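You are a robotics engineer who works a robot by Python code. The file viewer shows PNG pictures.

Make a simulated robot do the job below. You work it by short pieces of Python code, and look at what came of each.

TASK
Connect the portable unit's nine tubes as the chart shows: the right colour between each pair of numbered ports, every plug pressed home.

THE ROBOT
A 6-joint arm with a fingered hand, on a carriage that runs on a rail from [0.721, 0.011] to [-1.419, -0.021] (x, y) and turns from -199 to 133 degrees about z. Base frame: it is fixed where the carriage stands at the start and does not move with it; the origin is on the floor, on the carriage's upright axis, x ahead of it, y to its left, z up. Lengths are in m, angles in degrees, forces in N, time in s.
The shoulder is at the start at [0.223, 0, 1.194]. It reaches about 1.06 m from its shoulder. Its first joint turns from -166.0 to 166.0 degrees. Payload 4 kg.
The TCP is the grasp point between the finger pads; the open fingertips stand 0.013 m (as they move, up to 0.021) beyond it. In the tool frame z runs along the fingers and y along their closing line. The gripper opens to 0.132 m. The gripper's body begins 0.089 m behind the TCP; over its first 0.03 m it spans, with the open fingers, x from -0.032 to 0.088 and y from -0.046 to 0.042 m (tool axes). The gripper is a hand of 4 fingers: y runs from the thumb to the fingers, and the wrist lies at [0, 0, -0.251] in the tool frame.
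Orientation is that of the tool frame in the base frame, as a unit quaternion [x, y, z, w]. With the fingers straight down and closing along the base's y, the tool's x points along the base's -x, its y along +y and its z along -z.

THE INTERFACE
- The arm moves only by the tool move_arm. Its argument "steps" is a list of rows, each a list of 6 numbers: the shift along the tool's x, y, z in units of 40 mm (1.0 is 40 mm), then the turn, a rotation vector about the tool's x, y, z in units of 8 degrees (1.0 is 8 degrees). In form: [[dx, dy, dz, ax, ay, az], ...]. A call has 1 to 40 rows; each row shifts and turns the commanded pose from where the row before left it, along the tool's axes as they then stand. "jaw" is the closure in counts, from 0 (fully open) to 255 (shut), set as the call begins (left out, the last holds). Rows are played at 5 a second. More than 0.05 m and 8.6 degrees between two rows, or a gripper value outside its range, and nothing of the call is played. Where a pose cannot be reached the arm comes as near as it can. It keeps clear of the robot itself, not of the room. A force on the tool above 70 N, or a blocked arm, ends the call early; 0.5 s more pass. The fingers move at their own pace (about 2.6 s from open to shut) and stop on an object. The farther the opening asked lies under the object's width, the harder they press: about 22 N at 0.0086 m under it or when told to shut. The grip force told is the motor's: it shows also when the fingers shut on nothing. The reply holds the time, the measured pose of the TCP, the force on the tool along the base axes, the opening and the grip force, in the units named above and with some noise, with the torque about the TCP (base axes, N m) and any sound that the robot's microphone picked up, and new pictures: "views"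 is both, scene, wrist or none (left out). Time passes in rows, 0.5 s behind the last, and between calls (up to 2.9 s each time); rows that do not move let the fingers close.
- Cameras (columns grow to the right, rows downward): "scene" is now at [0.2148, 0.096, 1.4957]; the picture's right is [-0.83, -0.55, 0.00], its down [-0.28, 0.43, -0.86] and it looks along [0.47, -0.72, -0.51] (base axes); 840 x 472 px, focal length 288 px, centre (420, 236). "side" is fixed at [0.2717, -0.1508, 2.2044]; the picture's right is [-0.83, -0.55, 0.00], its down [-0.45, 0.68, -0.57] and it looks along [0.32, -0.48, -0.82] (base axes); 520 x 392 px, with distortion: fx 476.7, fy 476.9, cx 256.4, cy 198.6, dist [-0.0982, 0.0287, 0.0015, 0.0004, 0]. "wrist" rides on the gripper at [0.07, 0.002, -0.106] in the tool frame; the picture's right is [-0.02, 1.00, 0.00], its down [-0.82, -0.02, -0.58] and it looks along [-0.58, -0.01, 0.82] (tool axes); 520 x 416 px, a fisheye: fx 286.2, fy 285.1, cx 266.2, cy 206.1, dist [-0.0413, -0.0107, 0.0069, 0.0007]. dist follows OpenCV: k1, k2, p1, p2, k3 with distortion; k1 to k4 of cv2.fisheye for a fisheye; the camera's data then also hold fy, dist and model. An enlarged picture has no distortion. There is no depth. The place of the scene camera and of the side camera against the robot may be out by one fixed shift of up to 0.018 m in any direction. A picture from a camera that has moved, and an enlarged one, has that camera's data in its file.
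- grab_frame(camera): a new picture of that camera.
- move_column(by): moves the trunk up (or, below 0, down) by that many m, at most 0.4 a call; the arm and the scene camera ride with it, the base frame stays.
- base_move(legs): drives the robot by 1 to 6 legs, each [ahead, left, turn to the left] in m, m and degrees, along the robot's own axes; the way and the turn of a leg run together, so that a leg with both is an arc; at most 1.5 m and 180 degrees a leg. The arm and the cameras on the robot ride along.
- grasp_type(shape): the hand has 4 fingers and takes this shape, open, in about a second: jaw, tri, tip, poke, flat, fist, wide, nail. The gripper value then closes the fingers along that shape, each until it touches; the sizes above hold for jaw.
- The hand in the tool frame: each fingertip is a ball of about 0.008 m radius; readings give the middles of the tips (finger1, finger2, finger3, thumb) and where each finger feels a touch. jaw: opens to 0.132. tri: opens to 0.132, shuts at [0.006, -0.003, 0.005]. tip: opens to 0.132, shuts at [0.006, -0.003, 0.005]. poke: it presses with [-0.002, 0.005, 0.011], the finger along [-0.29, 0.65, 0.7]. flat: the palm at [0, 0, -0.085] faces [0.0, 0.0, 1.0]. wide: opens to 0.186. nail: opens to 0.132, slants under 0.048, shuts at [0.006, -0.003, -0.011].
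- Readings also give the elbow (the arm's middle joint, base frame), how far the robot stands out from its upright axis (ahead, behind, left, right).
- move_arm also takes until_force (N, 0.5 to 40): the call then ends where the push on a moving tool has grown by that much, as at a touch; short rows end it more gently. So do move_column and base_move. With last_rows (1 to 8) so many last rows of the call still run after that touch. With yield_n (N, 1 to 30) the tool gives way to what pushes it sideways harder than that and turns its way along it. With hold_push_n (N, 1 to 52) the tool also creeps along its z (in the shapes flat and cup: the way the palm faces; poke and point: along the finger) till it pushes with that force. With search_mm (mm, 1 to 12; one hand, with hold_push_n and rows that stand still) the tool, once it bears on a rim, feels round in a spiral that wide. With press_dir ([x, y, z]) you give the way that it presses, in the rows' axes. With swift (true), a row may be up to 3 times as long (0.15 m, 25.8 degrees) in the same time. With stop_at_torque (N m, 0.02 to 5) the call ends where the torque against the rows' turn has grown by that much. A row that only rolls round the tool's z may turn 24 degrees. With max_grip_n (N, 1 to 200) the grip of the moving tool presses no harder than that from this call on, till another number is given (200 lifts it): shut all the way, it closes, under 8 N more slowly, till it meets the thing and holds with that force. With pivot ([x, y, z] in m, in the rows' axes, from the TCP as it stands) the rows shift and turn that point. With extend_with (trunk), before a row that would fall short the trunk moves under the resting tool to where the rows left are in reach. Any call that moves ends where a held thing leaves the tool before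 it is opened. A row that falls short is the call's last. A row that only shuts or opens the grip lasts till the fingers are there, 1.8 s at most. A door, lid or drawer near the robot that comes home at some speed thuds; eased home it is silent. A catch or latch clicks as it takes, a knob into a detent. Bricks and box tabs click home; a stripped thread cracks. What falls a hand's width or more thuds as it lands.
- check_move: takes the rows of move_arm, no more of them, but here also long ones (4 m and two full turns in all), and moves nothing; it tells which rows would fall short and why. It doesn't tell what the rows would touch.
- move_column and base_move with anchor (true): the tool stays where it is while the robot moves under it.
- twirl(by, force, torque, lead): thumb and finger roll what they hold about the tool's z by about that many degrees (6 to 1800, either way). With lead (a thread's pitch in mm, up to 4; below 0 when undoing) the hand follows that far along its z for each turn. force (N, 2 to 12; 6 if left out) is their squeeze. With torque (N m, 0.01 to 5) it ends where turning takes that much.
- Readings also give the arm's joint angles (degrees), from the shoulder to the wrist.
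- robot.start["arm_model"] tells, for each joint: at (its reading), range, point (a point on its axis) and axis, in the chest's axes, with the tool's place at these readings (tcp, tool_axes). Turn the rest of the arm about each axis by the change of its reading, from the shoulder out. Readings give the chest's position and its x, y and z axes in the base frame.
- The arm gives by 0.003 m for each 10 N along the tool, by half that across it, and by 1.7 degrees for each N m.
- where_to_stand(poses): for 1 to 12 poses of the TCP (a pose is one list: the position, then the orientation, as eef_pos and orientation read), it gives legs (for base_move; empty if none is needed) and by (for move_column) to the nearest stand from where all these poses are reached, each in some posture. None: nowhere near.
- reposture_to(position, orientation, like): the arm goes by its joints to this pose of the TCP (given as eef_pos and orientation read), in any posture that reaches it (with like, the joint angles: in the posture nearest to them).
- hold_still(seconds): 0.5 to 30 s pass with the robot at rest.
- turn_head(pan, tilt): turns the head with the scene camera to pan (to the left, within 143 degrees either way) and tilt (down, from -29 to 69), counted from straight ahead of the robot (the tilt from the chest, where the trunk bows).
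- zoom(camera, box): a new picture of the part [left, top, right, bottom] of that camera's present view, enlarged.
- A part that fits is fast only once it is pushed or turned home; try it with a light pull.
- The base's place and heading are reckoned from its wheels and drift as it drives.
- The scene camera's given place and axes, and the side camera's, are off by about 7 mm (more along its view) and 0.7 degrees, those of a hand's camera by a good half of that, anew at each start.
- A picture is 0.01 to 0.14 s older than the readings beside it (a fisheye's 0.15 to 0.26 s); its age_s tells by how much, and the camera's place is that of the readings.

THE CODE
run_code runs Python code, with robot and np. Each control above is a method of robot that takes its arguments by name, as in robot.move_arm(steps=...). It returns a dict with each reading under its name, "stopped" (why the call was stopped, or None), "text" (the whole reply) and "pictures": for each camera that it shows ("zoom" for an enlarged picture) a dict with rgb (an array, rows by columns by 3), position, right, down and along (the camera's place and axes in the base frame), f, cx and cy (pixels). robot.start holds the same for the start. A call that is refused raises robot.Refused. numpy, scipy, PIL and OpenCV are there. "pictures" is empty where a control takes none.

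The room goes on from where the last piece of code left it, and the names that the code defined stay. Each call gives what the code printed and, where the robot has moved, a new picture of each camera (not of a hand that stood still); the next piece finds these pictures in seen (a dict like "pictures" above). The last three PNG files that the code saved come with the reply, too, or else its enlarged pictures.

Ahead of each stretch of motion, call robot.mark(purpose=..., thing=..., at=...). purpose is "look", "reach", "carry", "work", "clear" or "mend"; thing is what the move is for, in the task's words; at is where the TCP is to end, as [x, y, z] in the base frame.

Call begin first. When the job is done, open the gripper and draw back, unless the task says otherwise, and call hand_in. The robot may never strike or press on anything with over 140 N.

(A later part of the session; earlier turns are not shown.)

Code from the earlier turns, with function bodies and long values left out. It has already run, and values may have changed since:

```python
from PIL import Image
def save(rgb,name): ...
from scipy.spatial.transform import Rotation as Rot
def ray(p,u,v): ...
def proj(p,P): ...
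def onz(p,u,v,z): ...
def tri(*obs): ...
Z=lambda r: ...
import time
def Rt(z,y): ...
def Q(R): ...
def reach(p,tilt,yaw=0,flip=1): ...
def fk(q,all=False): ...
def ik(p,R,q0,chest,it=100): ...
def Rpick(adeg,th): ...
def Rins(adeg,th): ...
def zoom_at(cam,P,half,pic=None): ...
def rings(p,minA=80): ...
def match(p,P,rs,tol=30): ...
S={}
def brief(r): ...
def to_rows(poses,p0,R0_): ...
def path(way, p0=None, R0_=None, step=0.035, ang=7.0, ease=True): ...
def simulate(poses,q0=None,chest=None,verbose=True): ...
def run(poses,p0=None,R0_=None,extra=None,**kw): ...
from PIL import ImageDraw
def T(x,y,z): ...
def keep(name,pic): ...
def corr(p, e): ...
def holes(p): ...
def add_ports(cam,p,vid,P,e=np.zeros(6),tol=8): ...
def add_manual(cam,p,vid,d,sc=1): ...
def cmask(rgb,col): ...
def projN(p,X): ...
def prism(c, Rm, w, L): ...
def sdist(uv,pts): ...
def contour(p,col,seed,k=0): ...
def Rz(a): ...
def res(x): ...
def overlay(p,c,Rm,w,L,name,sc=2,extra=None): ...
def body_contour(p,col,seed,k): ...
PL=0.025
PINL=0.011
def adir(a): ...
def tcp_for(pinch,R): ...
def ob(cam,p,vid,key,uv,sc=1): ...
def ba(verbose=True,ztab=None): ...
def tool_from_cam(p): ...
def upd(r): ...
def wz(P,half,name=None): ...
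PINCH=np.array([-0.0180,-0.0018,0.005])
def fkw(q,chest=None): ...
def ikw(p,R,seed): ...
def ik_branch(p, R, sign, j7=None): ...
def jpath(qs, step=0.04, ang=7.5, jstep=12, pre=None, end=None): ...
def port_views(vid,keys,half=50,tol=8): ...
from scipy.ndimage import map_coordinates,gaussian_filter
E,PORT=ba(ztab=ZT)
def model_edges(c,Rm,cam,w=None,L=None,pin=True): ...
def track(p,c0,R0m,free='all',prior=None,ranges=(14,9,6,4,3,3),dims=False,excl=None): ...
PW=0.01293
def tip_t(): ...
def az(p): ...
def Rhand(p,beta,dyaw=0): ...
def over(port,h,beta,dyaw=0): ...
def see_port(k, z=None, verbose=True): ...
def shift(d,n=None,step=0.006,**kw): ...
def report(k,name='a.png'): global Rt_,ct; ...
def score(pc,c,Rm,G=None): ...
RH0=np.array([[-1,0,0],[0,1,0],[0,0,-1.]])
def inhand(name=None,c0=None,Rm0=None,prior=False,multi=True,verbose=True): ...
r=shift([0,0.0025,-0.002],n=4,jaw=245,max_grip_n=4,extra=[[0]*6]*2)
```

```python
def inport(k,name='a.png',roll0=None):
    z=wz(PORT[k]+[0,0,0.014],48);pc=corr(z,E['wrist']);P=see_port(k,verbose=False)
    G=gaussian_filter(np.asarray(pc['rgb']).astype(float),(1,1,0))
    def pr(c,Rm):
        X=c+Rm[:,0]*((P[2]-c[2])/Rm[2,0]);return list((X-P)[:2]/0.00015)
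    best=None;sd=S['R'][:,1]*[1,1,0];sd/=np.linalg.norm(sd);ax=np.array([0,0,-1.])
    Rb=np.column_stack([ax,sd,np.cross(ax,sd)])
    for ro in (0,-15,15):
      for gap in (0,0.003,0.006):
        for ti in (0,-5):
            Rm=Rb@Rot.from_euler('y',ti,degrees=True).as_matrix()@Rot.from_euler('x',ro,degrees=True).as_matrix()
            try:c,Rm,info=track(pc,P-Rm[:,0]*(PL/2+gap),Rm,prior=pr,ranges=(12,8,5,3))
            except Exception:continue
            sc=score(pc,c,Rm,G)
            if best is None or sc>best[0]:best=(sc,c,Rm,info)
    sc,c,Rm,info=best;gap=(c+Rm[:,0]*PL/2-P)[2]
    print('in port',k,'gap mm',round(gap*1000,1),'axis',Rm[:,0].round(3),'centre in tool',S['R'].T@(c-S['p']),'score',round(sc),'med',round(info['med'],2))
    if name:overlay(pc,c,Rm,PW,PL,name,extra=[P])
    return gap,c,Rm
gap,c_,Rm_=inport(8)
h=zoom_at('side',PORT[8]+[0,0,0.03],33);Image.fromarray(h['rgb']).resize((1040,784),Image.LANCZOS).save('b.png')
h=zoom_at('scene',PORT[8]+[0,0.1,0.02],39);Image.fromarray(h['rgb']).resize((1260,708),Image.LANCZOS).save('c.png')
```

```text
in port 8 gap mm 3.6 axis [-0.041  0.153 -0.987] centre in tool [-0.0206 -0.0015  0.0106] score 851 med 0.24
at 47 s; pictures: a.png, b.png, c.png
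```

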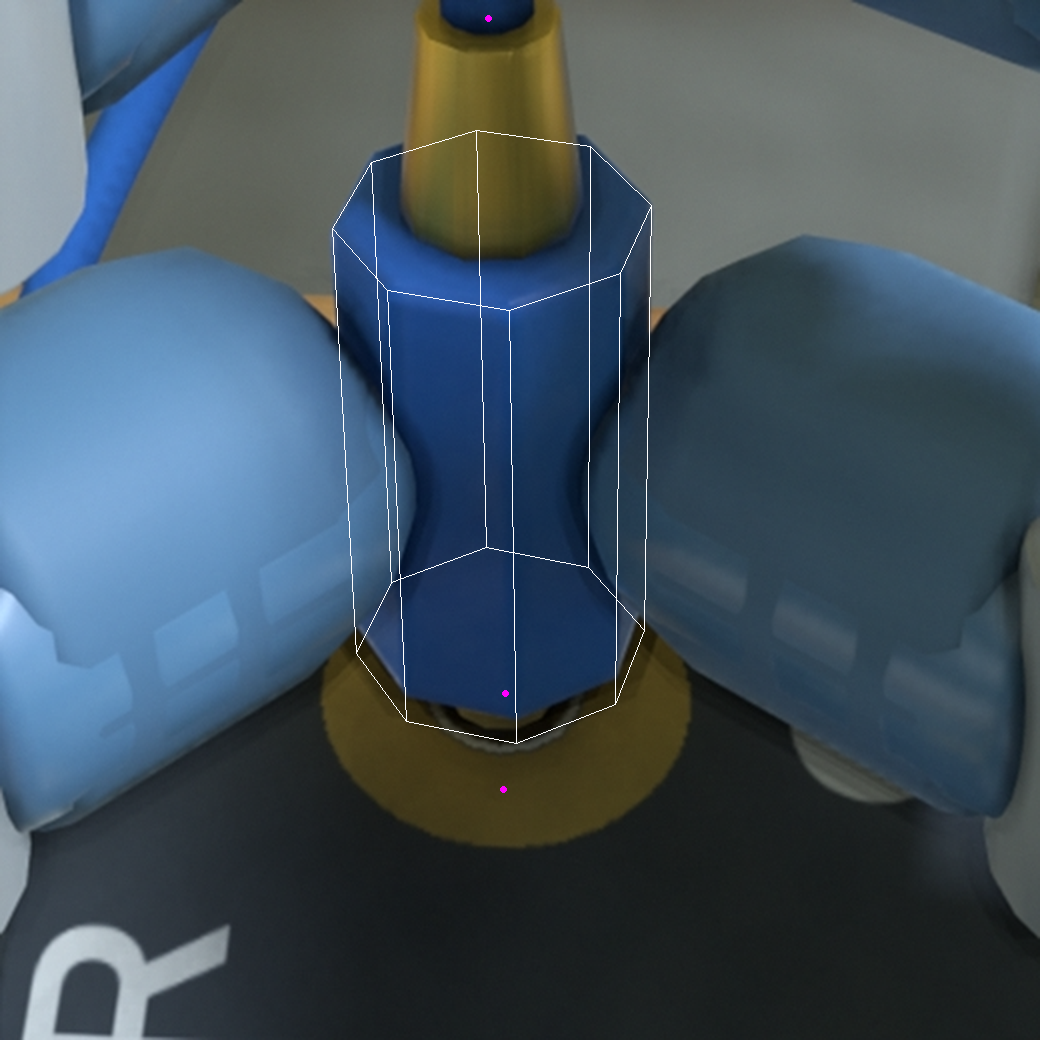

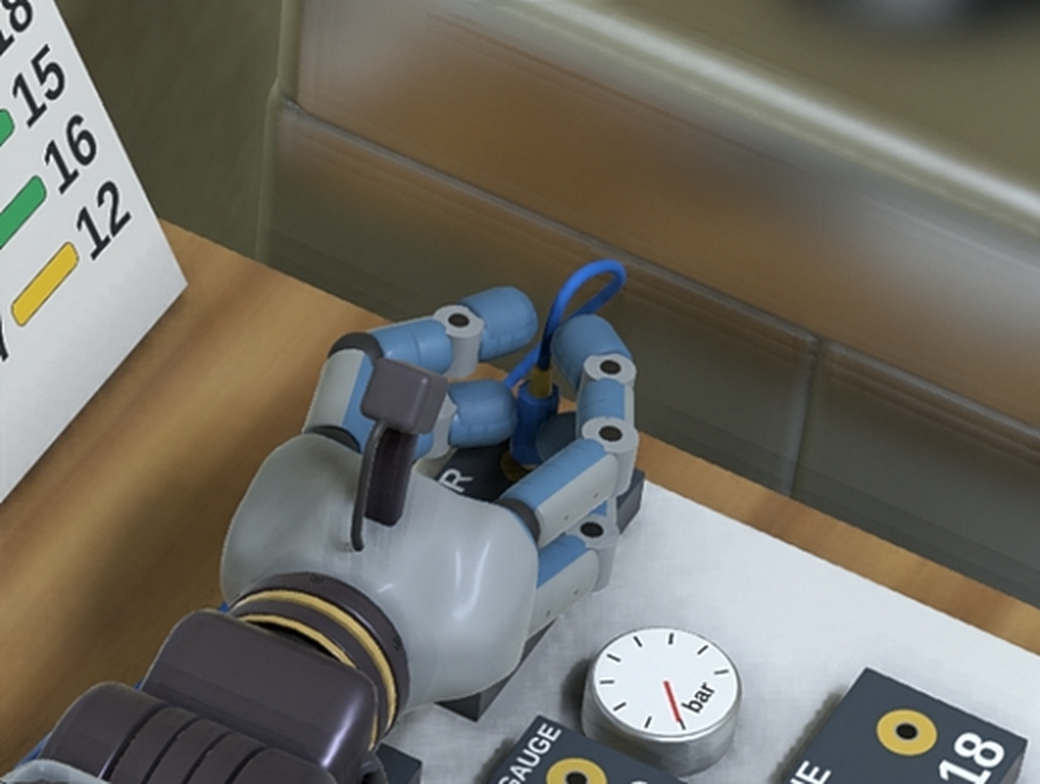

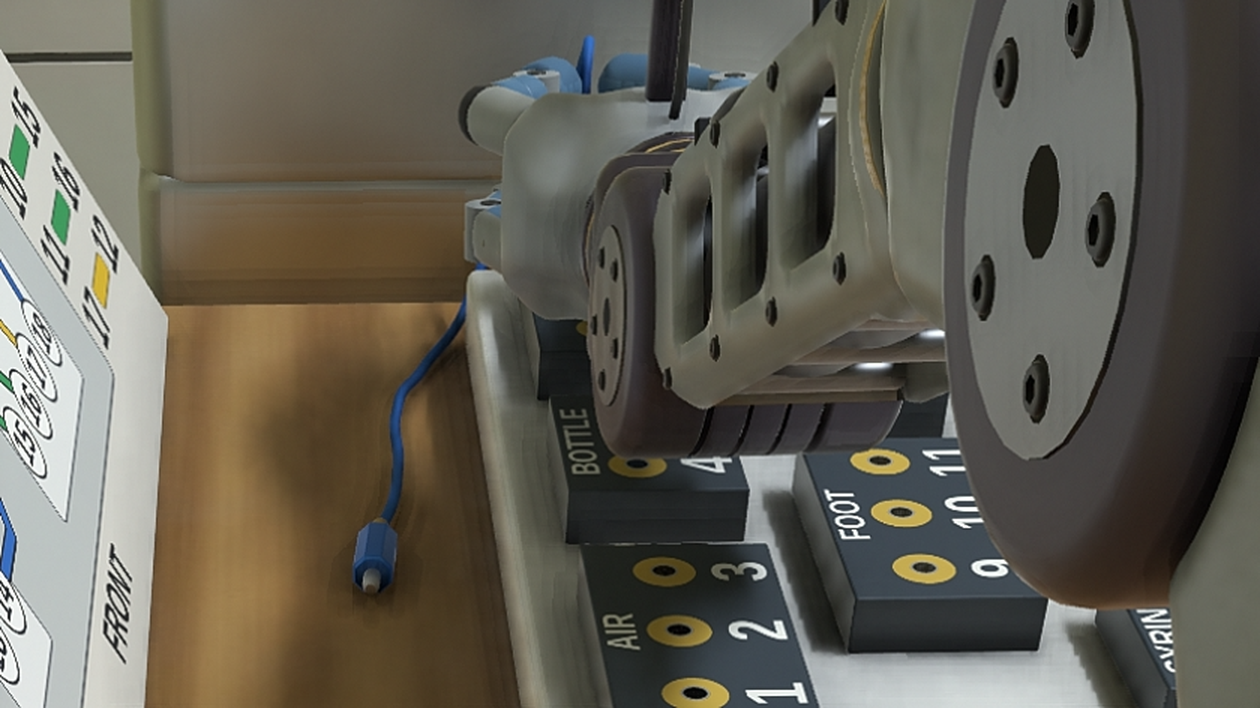

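```python
def inport(k,name='a.png',rolls=(0,-15,15),gaps=(0,0.003,0.006),tilts=(0,5,-5)):
    z=wz(PORT[k]+[0,0,0.014],48);pc=corr(z,E['wrist']);P=see_port(k,verbose=False)
    G=gaussian_filter(np.asarray(pc['rgb']).astype(float),(1,1,0))
    def pr(c,Rm):
        X=c+Rm[:,0]*((P[2]-c[2])/Rm[2,0]);return list((X-P)[:2]/0.00015)
    best=None;sd=S['R'][:,1]*[1,1,0];sd/=np.linalg.norm(sd);ax=np.array([0,0,-1.])
    Rb=np.column_stack([ax,sd,np.cross(ax,sd)]);cand=[]
    for ro in np.arange(-22.5,22,7.5):
      for gap in np.arange(0,0.0091,0.0008):
        for ti in np.arange(-10,10.1,2):
          for si in (-2,0,2):
            Rm=Rb@Rot.from_euler('yzx',[ti,si,0],degrees=True).as_matrix()@Rot.from_euler('x',ro,degrees=True).as_matrix();c=P-Rm[:,0]*(PL/2+gap)
            cand.append((c,Rm))
    G2=gaussian_filter(np.asarray(pc['rgb']).astype(float),(3,3,0))
    GM=np.sqrt((np.gradient(G2,axis=0)**2+np.gradient(G2,axis=1)**2).sum(2));GM=np.minimum(GM,3)
    def quick(c,Rm):
        uv=projN(pc,prism(c,Rm,PW,PL));t=0
        for a,b,wt in model_edges(c,Rm,pc['position']):
            if wt<1 or b-a==8:continue
            q=uv[a]+np.outer([.2,.4,.6,.8],uv[b]-uv[a]);q=np.clip(q.astype(int),0,519);t+=GM[q[:,1],q[:,0]].sum()
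        return t
    cand.sort(key=lambda x:-quick(*x))
    for c,Rm in cand[:10]:
        try:c,Rm,info=track(pc,c,Rm,prior=pr,ranges=(10,6,4,3))
        except Exception:continue
        sc=score(pc,c,Rm,G)
        if best is None or sc>best[0]:best=(sc,c,Rm,info)
    sc,c,Rm,info=best;gap=(c+Rm[:,0]*PL/2-P)[2]
    print('in port',k,'gap mm',round(gap*1000,1),'axis',Rm[:,0].round(3),'centre in tool',S['R'].T@(c-S['p']),'score',round(sc),'med',round(info['med'],2))
    if name:overlay(pc,c,Rm,PW,PL,name,extra=[P])
    return gap,c,Rm
t0=time.time();gap,c_,Rm_=inport(8);print(time.time()-t0)
```

```text
in port 8 gap mm 5.8 axis [-0.04   0.05  -0.998] centre in tool [-0.0184 -0.0016  0.0092] score 775 med 0.19
13.790597915649414
at 47 s; pictures: a.png
```

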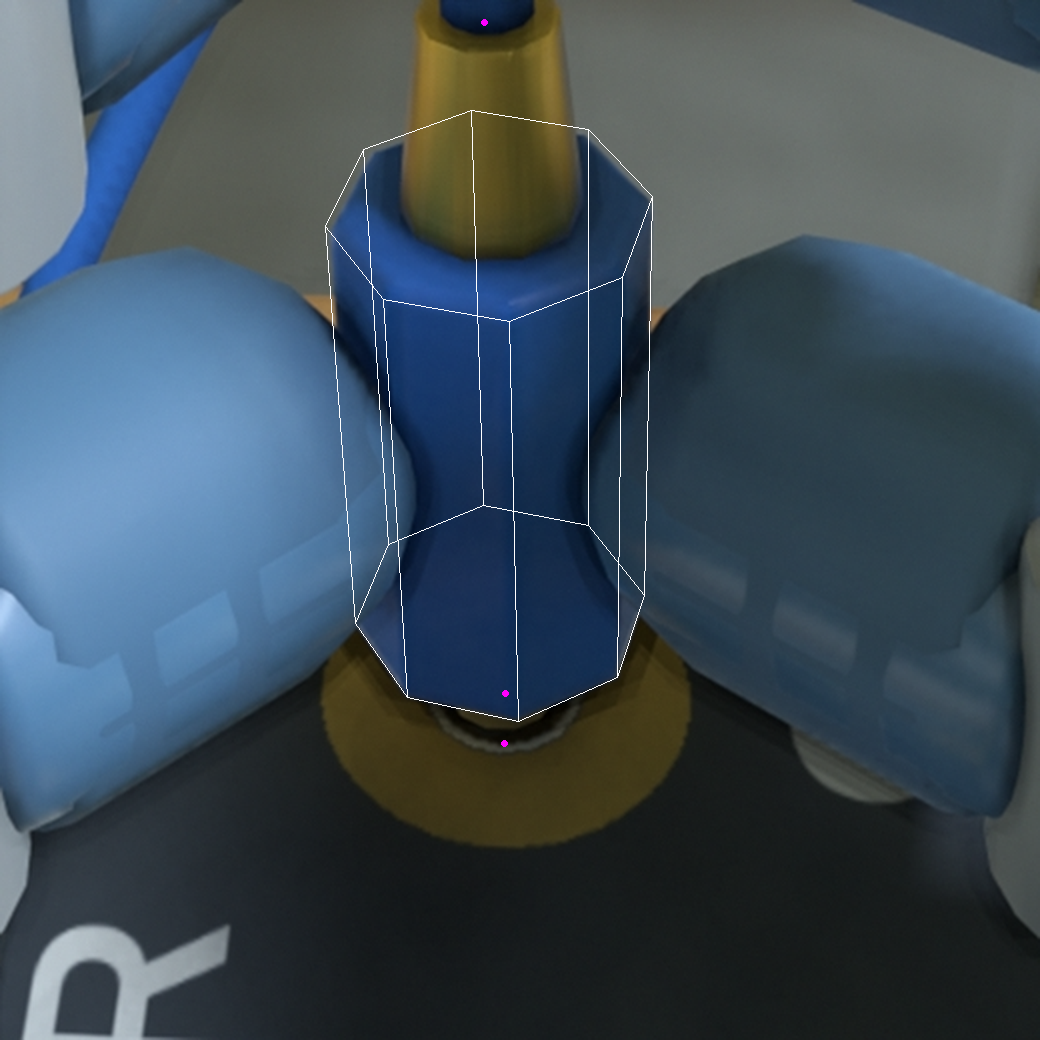

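```python
robot.mark(purpose='mend',thing='grip on the blue plug in port 8',at=list(T(0.006,0,0.003)))
rows=[[0]*6]+[[0.002/0.04,0,0.001/0.04,0,-1/8,0]]*3
print(np.degrees(np.arcsin(-(S['R']@Rot.from_euler('y',-3,degrees=True).as_matrix())[2,2])))
r=upd(robot.move_arm(steps=rows,jaw=226,max_grip_n=200,pivot=list(PINCH)));brief(r)
gap,c_,Rm_=inport(8)
```

```text
11.875849256032508
t 48.5 p [0.784, -1.2989, 0.9524] F [-0.1, -0.1, 0.2] M [0.01, -0.01, 0.02] w 0.0155 gf 0.1 q [-4.1, 66.3, 0.0, 50.8, 0.4, -15.4, 89.4] stopped None
in port 8 gap mm 5.9 axis [-0.045  0.067 -0.997] centre in tool [-0.0231 -0.0016  0.0091] score 1114 med 0.23
at 49 s; pictures: scene, wrist, side, a.png
```

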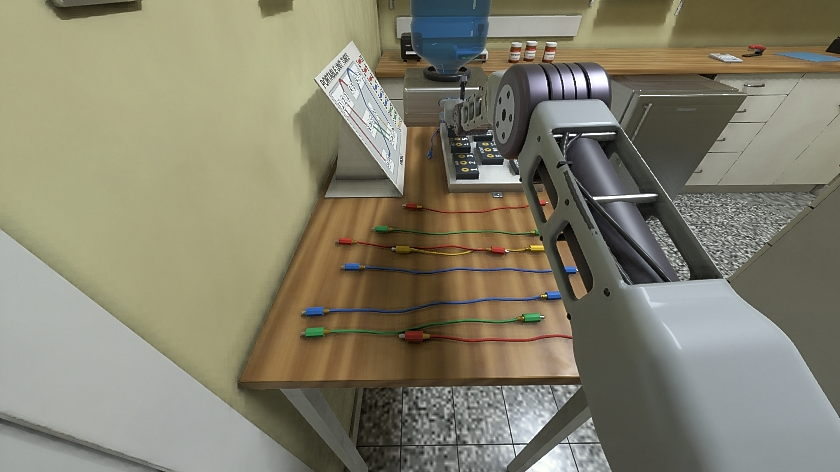

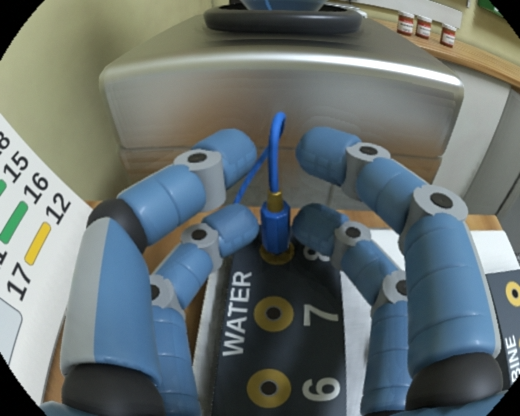

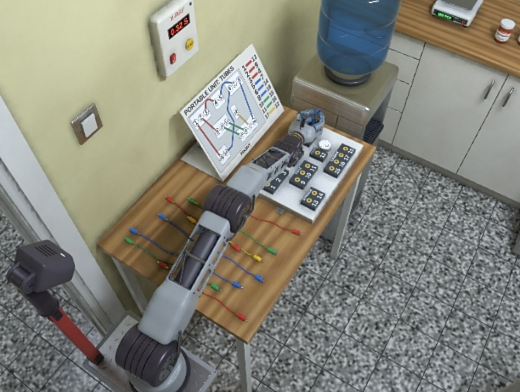

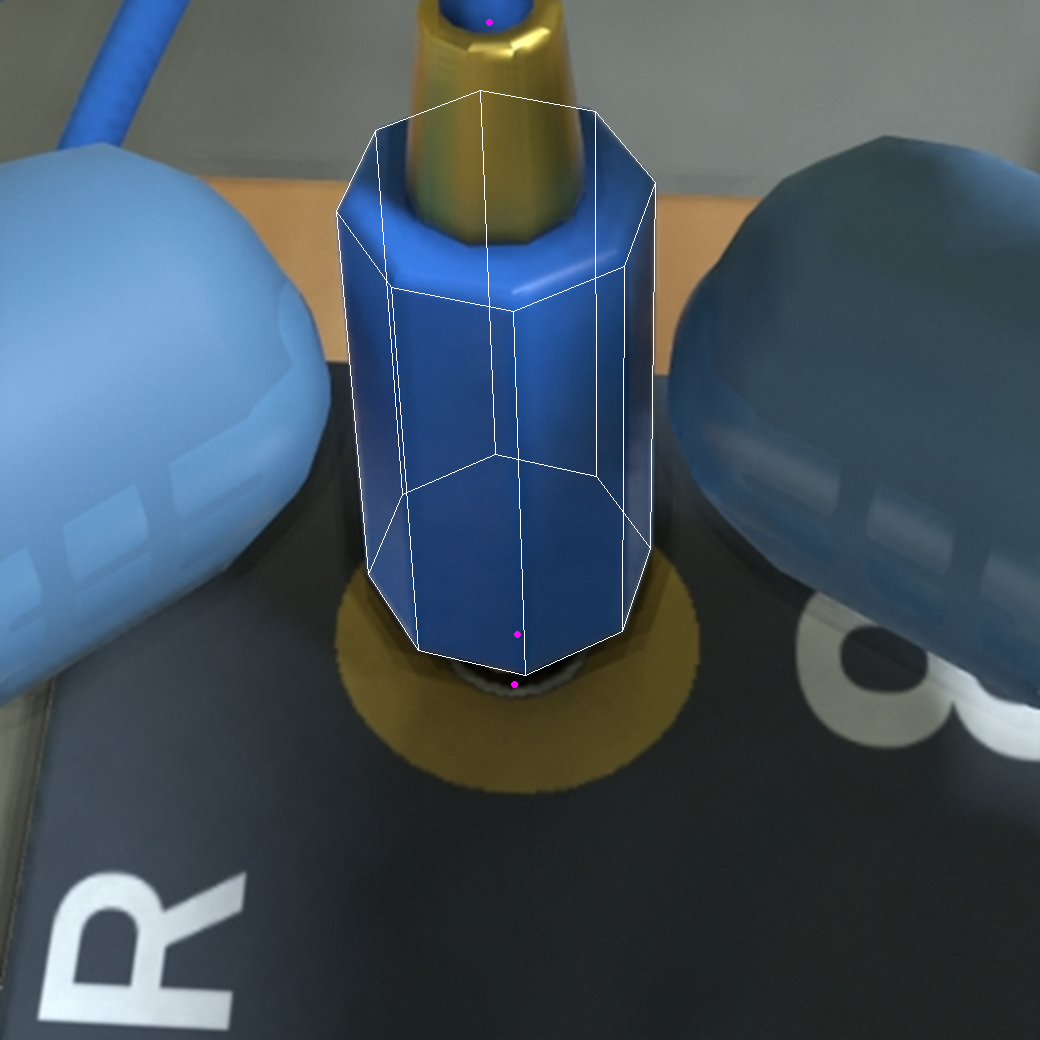

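```python
rows=[[0.0005/0.04,0,0.0013/0.04,0,-1.5/8,0]]*2
r=upd(robot.move_arm(steps=rows,pivot=list(PINCH)));brief(r)
r=upd(robot.move_arm(steps=[[0]*6]*3,jaw=255));brief(r);print(r['fingertips'],r.get('touch'))
gap,c_,Rm_=inport(8)
```

```text
t 49.3 p [0.7843, -1.3029, 0.9532] F [0.4, 0.5, 0.2] M [-0.01, -0.02, 0.01] w 0.0154 gf 0.1 q [-4.2, 66.8, 0.0, 47.6, 1.6, -9.7, 88.0] stopped None
t 50.9 p [0.7843, -1.3029, 0.9528] F [0.9, -0.9, 0.0] M [-0.02, -0.02, -0.02] w 0.0 gf 22.2 q [-4.2, 66.8, 0.0, 47.7, 1.7, -9.9, 88.0] stopped None
[[0.0181, 0.0057, 0.0053], [-0.0183, 0.012, 0.0052], [-0.0182, -0.0098, 0.0046], [0.0187, -0.0046, 0.0063]] [None, [-0.0176, 0.0079, 0.0061], [-0.0187, -0.0056, 0.0041], None]
in port 8 gap mm 5.5 axis [ 0.006  0.094 -0.996] centre in tool [-0.0238 -0.0009  0.0042] score 955 med 0.16
at 51 s; pictures: scene, wrist, side, a.png
```

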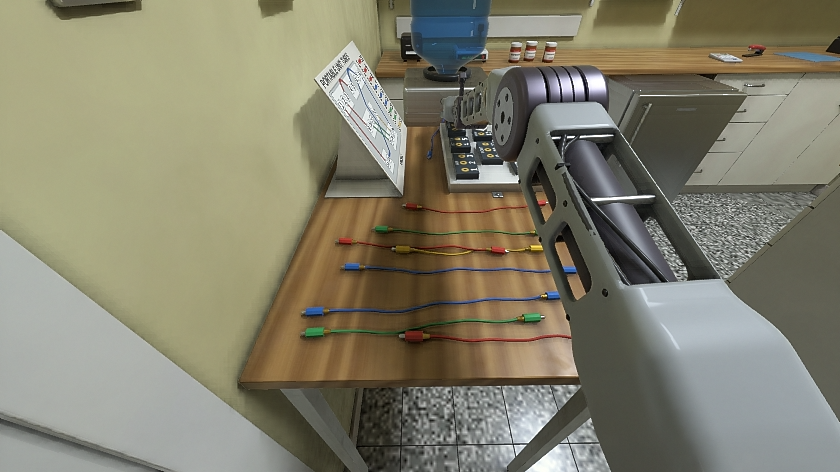

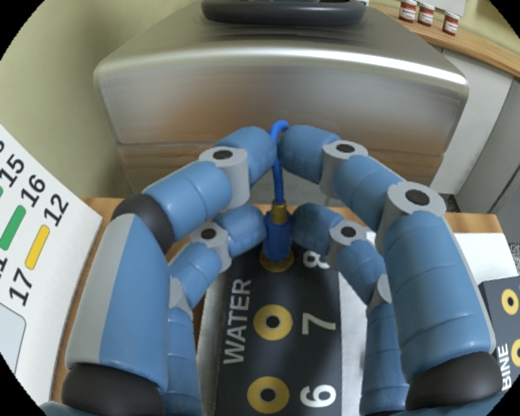

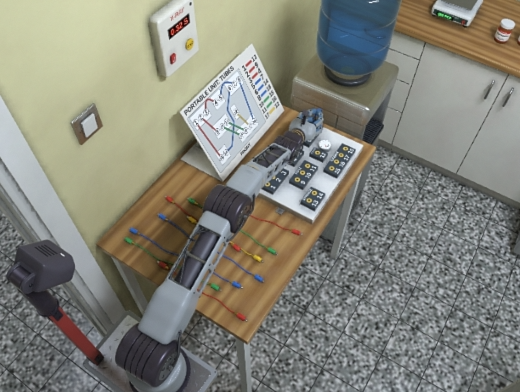

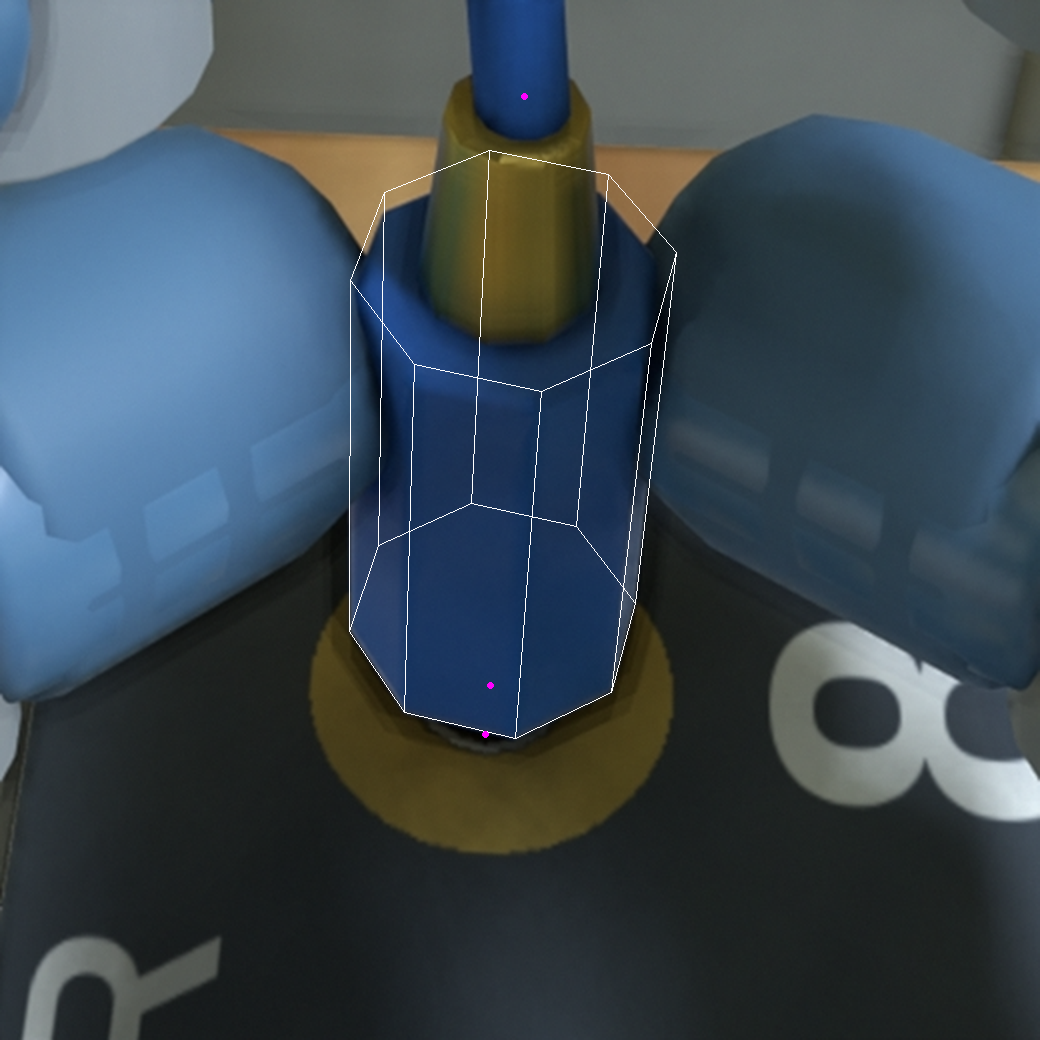

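```python
robot.mark(purpose='work',thing='press the blue plug home in port 8',at=list(S['p']+[0,0,-0.006]))
dn=[float(v) for v in S['R'].T@[0,0,-1]]
hole=[float(v) for v in S['R'].T@(PORT[8]-S['p'])]
r=upd(robot.move_arm(steps=[[0,0,0,0,2.0/8,0]]+[[0]*6]*7,hold_push_n=20,press_dir=dn,pivot=hole));print(r['text'])
gap,c_,Rm_=inport(8)
```

```text
time: 52.7
eef_pos: [0.7845, -1.3008, 0.945]
orientation: [0.571, -0.525, 0.464, 0.428]
wrist_force: [0.5, 3.0, 19.6]
mean force: [0.21, 1.1, 13.63]
moment: [0.02, 0.07, -0.01]
gripper_width: 0.0
finger_force: 21.7
shape: tip
fingertips: [[0.0181, 0.0057, 0.0053], [-0.0183, 0.012, 0.0052], [-0.0187, -0.0105, 0.0042], [0.0187, -0.0046, 0.0063]]
touch: [-, [-0.0178, 0.0079, 0.0065], [-0.0182, -0.0047, 0.0036], -]
joint angles: [-4.2, 67.6, 0.0, 49.1, 1.0, -15.0, 89.1]
elbow: [0.7343, -0.7052, 1.1295]
joints allow a turn about the tool's z of: [80.0, -260.0]
trunk travel left (down, up): [-0.319, 0.309]
robot x, y, heading: [0.6954, 0.0099, -89.2]
stands out: [1.335, 0.3, 0.255, 2.346]
chest position: [0.7002, -0.2975, 1.0044]
chest axes: [[0.0118, -0.9999, 0.0009], [0.9999, 0.0118, 0.0], [0.0, 0.0009, 1.0]]
head pan, tilt: [0.0, 42.1]
heard: snap
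in port 8 gap mm 0.6 axis [-0.006  0.183 -0.983] centre in tool [-0.0239 -0.0005  0.0052] score 1083 med 0.25
at 53 s; pictures: scene, wrist, side, a.png
```

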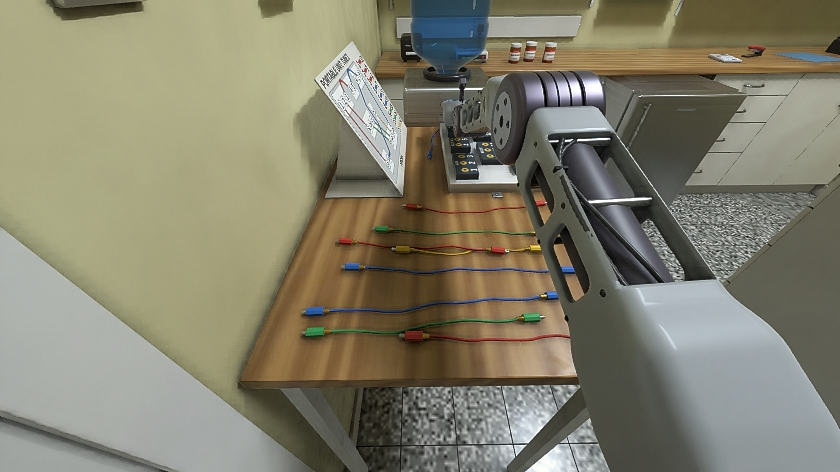

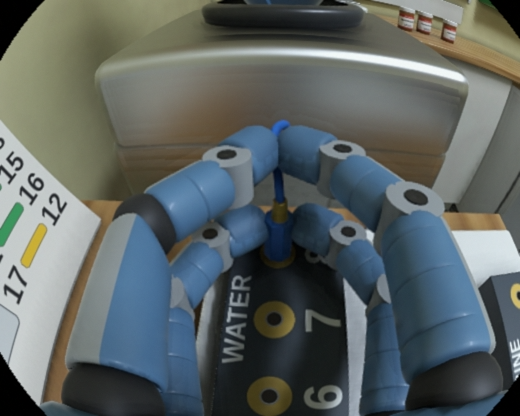

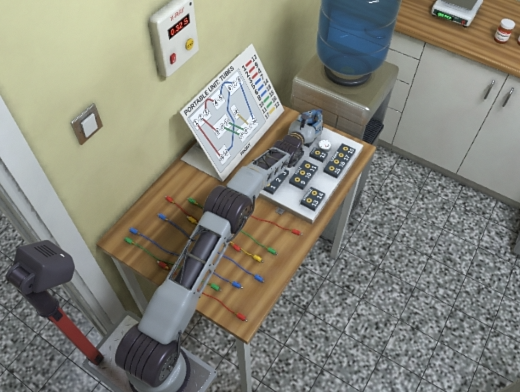

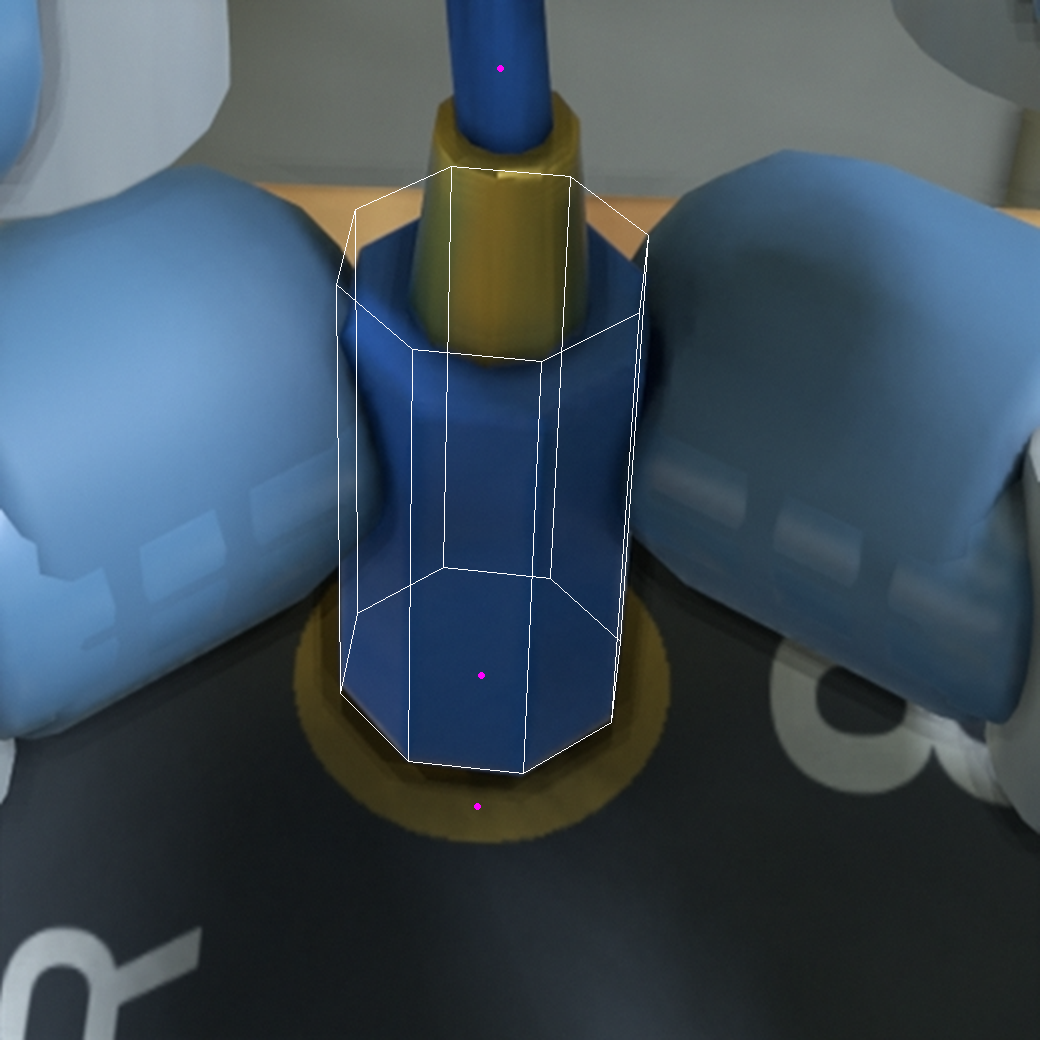

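```python
robot.mark(purpose='work',thing='check the blue plug in port 8 with a light pull',at=list(S['p']))
up=[float(v) for v in S['R'].T@[0,0,1]]
r=upd(robot.move_arm(steps=[[0]*6]*6,hold_push_n=3,press_dir=up));print(r['text'])
z=wz(PORT[8]+[0,0,0.014],48)
```

```text
time: 54.4
eef_pos: [0.7858, -1.3024, 0.951]
orientation: [0.575, -0.53, 0.458, 0.423]
wrist_force: [-0.7, 0.9, -4.4]
mean force: [-0.03, 0.78, 2.67]
moment: [0.01, -0.03, -0.01]
gripper_width: 0.0
finger_force: 22.2
shape: tip
fingertips: [[0.0181, 0.0057, 0.0053], [-0.0183, 0.012, 0.0052], [-0.0187, -0.0105, 0.0042], [0.0187, -0.0046, 0.0063]]
touch: [-, [-0.0181, 0.0071, 0.006], [-0.0184, -0.005, 0.0042], -]
joint angles: [-4.2, 66.8, 0.0, 49.0, 0.9, -13.0, 89.1]
elbow: [0.7344, -0.7025, 1.1371]
joints allow a turn about the tool's z of: [80.0, -260.0]
trunk travel left (down, up): [-0.319, 0.309]
robot x, y, heading: [0.6954, 0.0099, -89.2]
stands out: [1.336, 0.3, 0.255, 2.346]
chest position: [0.7008, -0.2986, 1.0038]
chest axes: [[0.0118, -0.9999, -0.0004], [0.9999, 0.0118, 0.0], [0.0, -0.0004, 1.0]]
head pan, tilt: [0.0, 42.1]
at 54 s; pictures: scene, wrist, side, 264_zoom.png
```

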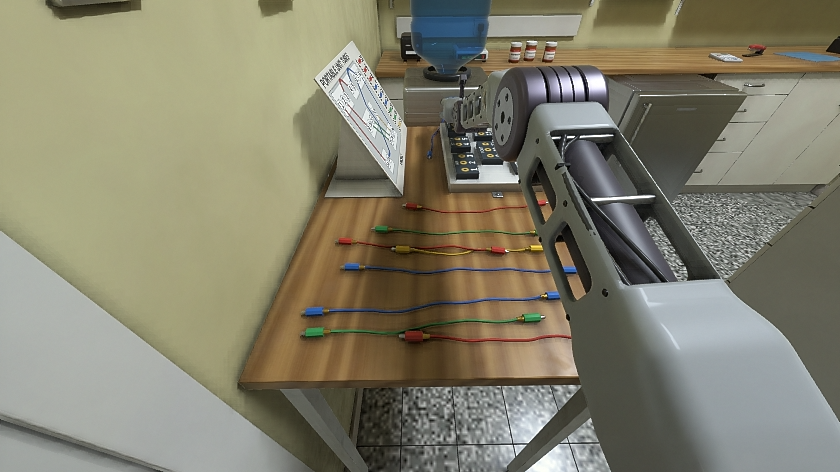

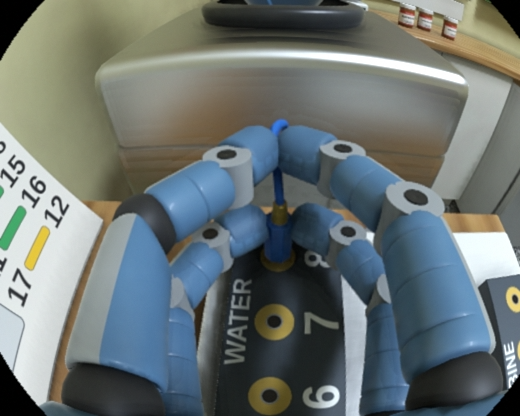

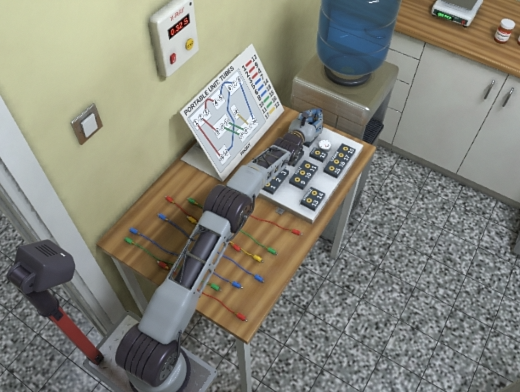

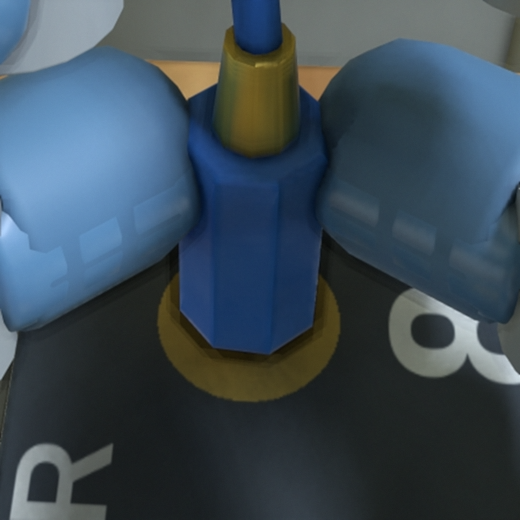

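```python
robot.mark(purpose='clear',thing='blue plug in port 8',at=list(S['p']))
r=shift([0,0,-0.003],n=2,jaw=205,extra=[[0]*6]);print(r['text'])
gap,c_,Rm_=inport(8)
h=zoom_at('scene',[0.86,-1.12,0.87],39);save(h['rgb'],'b.png');hB=h
h=zoom_at('side',[0.84,-1.15,0.87],45);save(h['rgb'],'c.png')
```

```text
t 55.5 p [0.7859, -1.3019, 0.9515] F [-0.3, 0.1, 0.6] M [-0.01, 0.0, 0.01] w 0.0267 gf 0.0 q [-4.2, 66.8, 0.0, 49.1, 1.0, -13.2, 89.1] stopped None
  moved mm [ 0.6 -0.1 -1.6] asked [ 0.  0. -3.]
time: 55.5
eef_pos: [0.7859, -1.3019, 0.9515]
orientation: [0.574, -0.528, 0.46, 0.424]
wrist_force: [-0.3, 0.1, 0.6]
moment: [-0.01, 0.0, 0.01]
gripper_width: 0.0267
finger_force: 0.0
shape: tip
fingertips: [[0.018, 0.0214, 0.0056], [-0.0181, 0.0214, 0.0055], [-0.0178, -0.0212, 0.0053], [0.0193, -0.021, 0.0051]]
joint angles: [-4.2, 66.8, 0.0, 49.1, 1.0, -13.2, 89.1]
elbow: [0.7344, -0.7025, 1.1371]
joints allow a turn about the tool's z of: [80.0, -260.0]
trunk travel left (down, up): [-0.319, 0.309]
robot x, y, heading: [0.6954, 0.0099, -89.2]
stands out: [1.336, 0.3, 0.255, 2.346]
chest position: [0.7008, -0.2982, 1.004]
chest axes: [[0.0118, -0.9999, 0.0], [0.9999, 0.0118, 0.0], [0.0, 0.0, 1.0]]
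head pan, tilt: [0.0, 42.1]
in port 8 gap mm 3.1 axis [-0.022  0.08  -0.997] centre in tool [-0.026  -0.0009  0.0038] score 1067 med 0.22
at 56 s; pictures: scene, wrist, side, a.png, b.png, c.png
```

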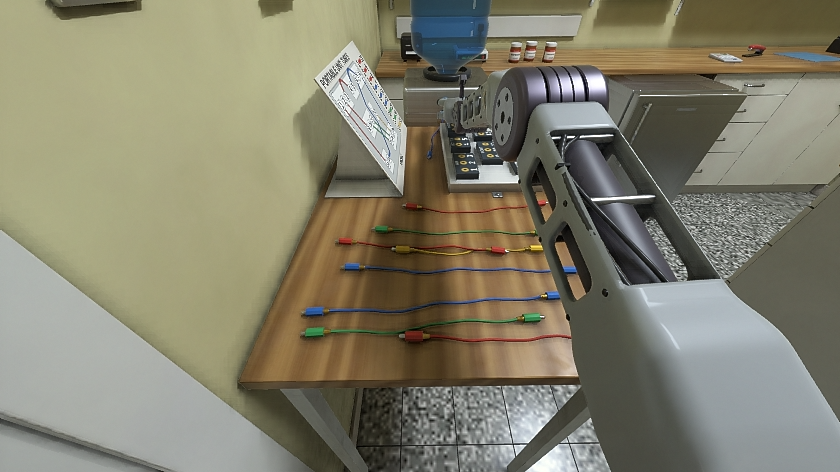

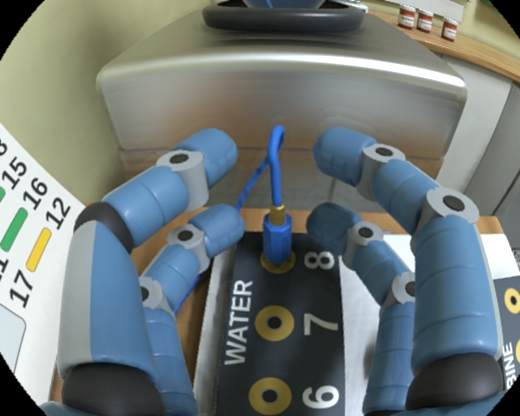

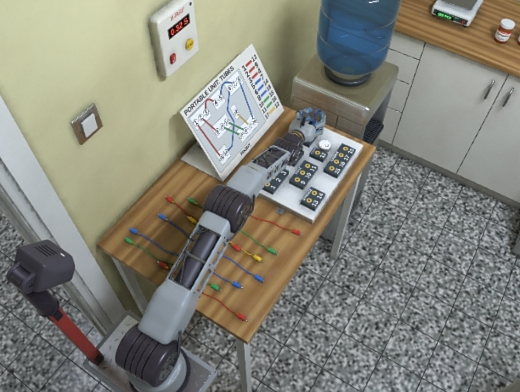

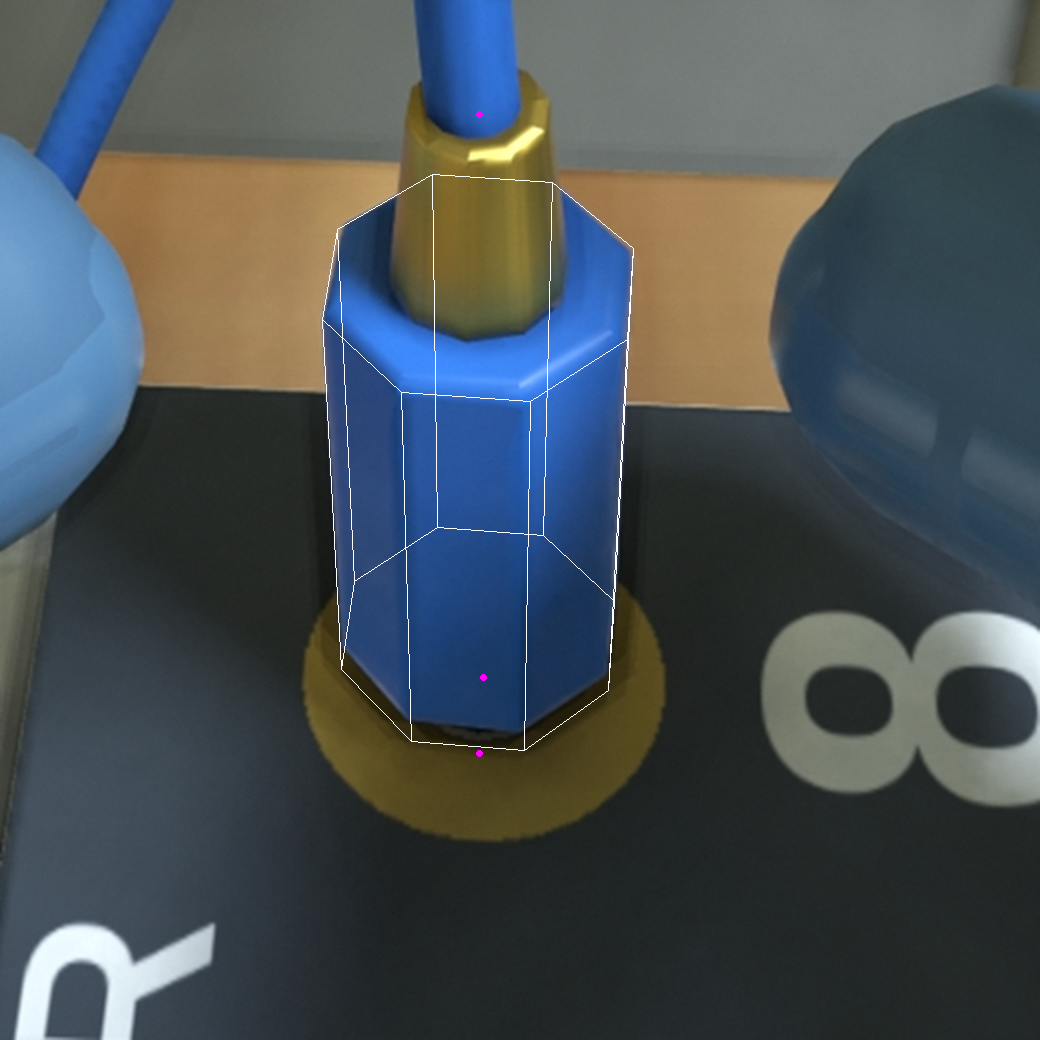

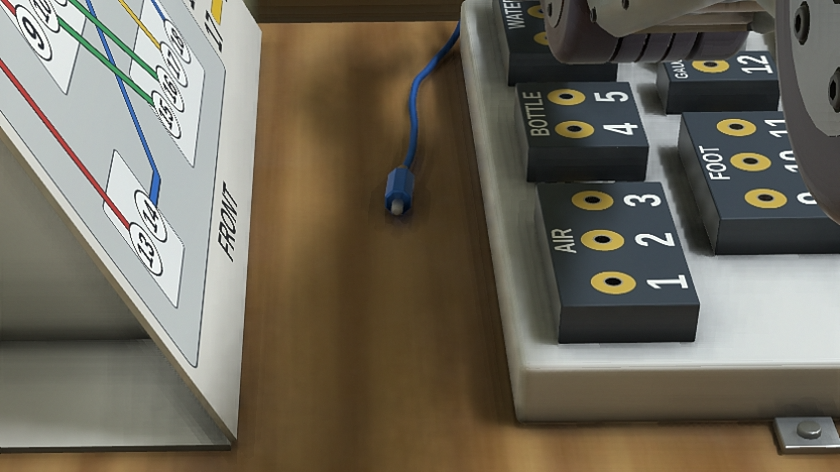

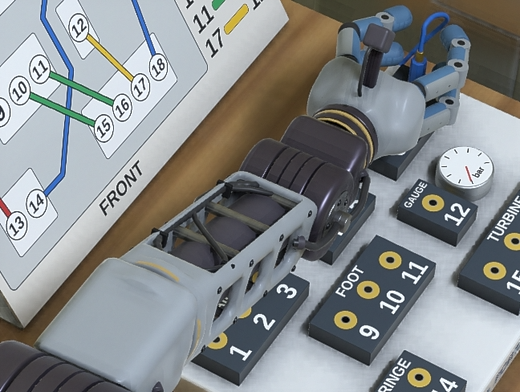

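```python
def gap_of(k,col='blue',name=None):
    # height of the plug's lower edge over the ring, from its near edge along the view's middle line
    z=wz(PORT[k]+[0,0,0.008],43);pc=corr(z,E['wrist']);P=see_port(k,z,verbose=False)
    h=(pc['position']-P)*[1,1,0];h/=np.linalg.norm(h)
    ss=np.arange(0.0085,-0.012,-0.00005);uv=projN(pc,P+np.outer(ss,h))-0.5
    im=gaussian_filter(np.asarray(z['rgb']).astype(float),(0.7,1.5,0))
    c=np.array([map_coordinates(im[...,j],[uv[:,1],uv[:,0]],order=1) for j in range(3)]).T
    n=c/np.maximum(c.sum(1,keepdims=True),1)
    f={'blue':n[:,2]-n[:,0]>0.2,'red':n[:,0]-n[:,1]>0.25,'green':n[:,1]-n[:,0]>0.15,'yellow':None}[col]
    if f is None or not f.any():print('no edge');return z
    s=ss[np.argmax(f&(c.sum(1)>60))];X=P+s*h;o=pc['position'];t=((0.0066-s)/((o-X)@h));g=t*(o[2]-X[2])
    print('gap mm',round(g*1000,1))
    if name:
        I=Image.fromarray(z['rgb']);d=ImageDraw.Draw(I);u,v=projN(pc,[X])[0];d.line([u-10,v,u+10,v],fill='white');I.save(name)
    return g
gap_of(8)
robot.mark(purpose='mend',thing='press the blue plug home in port 8 again',at=list(S['p']+[0,0.001,-0.004]))
r=shift([0,0.001,-0.001],n=1,jaw=255,extra=[[0]*6]*3)
gap_of(8)
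def push(n,rows=6,sign=1):
    r=upd(robot.move_arm(steps=[[0]*6]*rows,hold_push_n=n,press_dir=[float(v) for v in S['R'].T@[0,0,-sign]]));brief(r);print('  mean',r.get('mean force'),'heard',r.get('heard'));return r
r=push(6,7);gap_of(8,name='a.png')
```

```text
gap mm 6.3
t 56.8 p [0.7859, -1.3006, 0.9495] F [1.2, 1.0, 0.1] M [-0.01, 0.01, 0.04] w 0.0 gf 3.7 q [-4.2, 66.9, 0.0, 49.1, 1.0, -13.3, 89.0] stopped None
  moved mm [-0.6  0.  -0.9] asked [ 0.  1. -1.]
gap mm 6.5
t 58.4 p [0.7847, -1.3003, 0.9482] F [-0.2, -1.0, 5.9] M [-0.02, 0.03, 0.01] w 0.0 gf 22.3 q [-4.2, 67.0, 0.0, 49.2, 0.9, -13.9, 89.1] stopped None
  mean [-0.13, -0.73, 4.44] heard None
gap mm 6.0
at 58 s; pictures: scene, wrist, side, a.png
```

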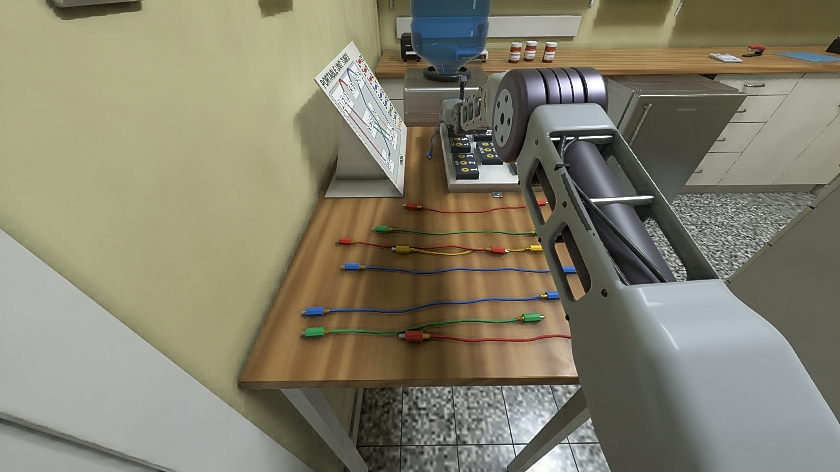

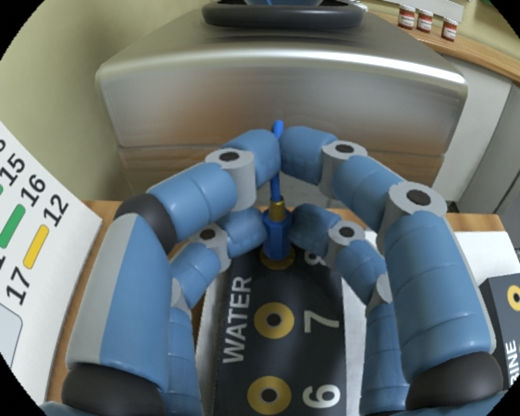

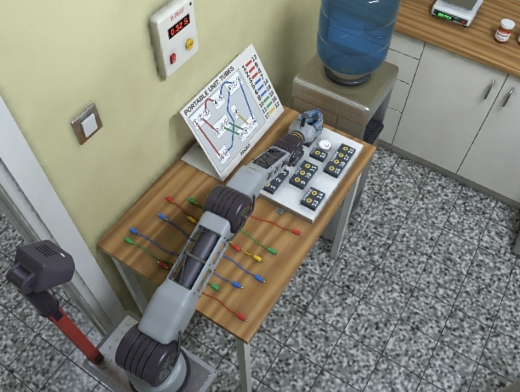

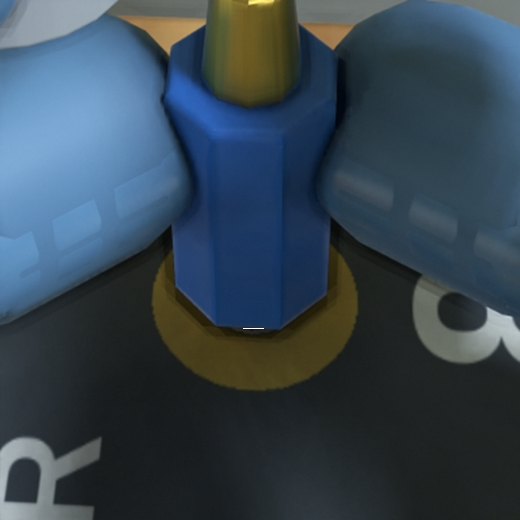

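```python
r=push(12,6);g=gap_of(8,name='a.png')
if not r.get('heard'):
    r=push(20,6);g=gap_of(8,name='b.png')
```

```text
t 59.8 p [0.7849, -1.3019, 0.9453] F [0.5, 0.7, 8.6] M [-0.05, 0.03, 0.01] w 0.0 gf 21.9 q [-4.2, 67.4, 0.0, 49.2, 0.8, -14.3, 89.2] stopped None
  mean [-0.13, -0.59, 8.59] heard None
gap mm 3.9
t 61.2 p [0.7839, -1.3008, 0.9437] F [-0.1, 2.1, 20.6] M [0.02, 0.0, -0.01] w 0.0 gf 21.9 q [-4.2, 67.6, 0.0, 49.3, 0.8, -15.2, 89.2] stopped None
  mean [-0.34, 0.83, 16.63] heard None
gap mm 0.9
at 61 s; pictures: scene, wrist, side, a.png, b.png
```

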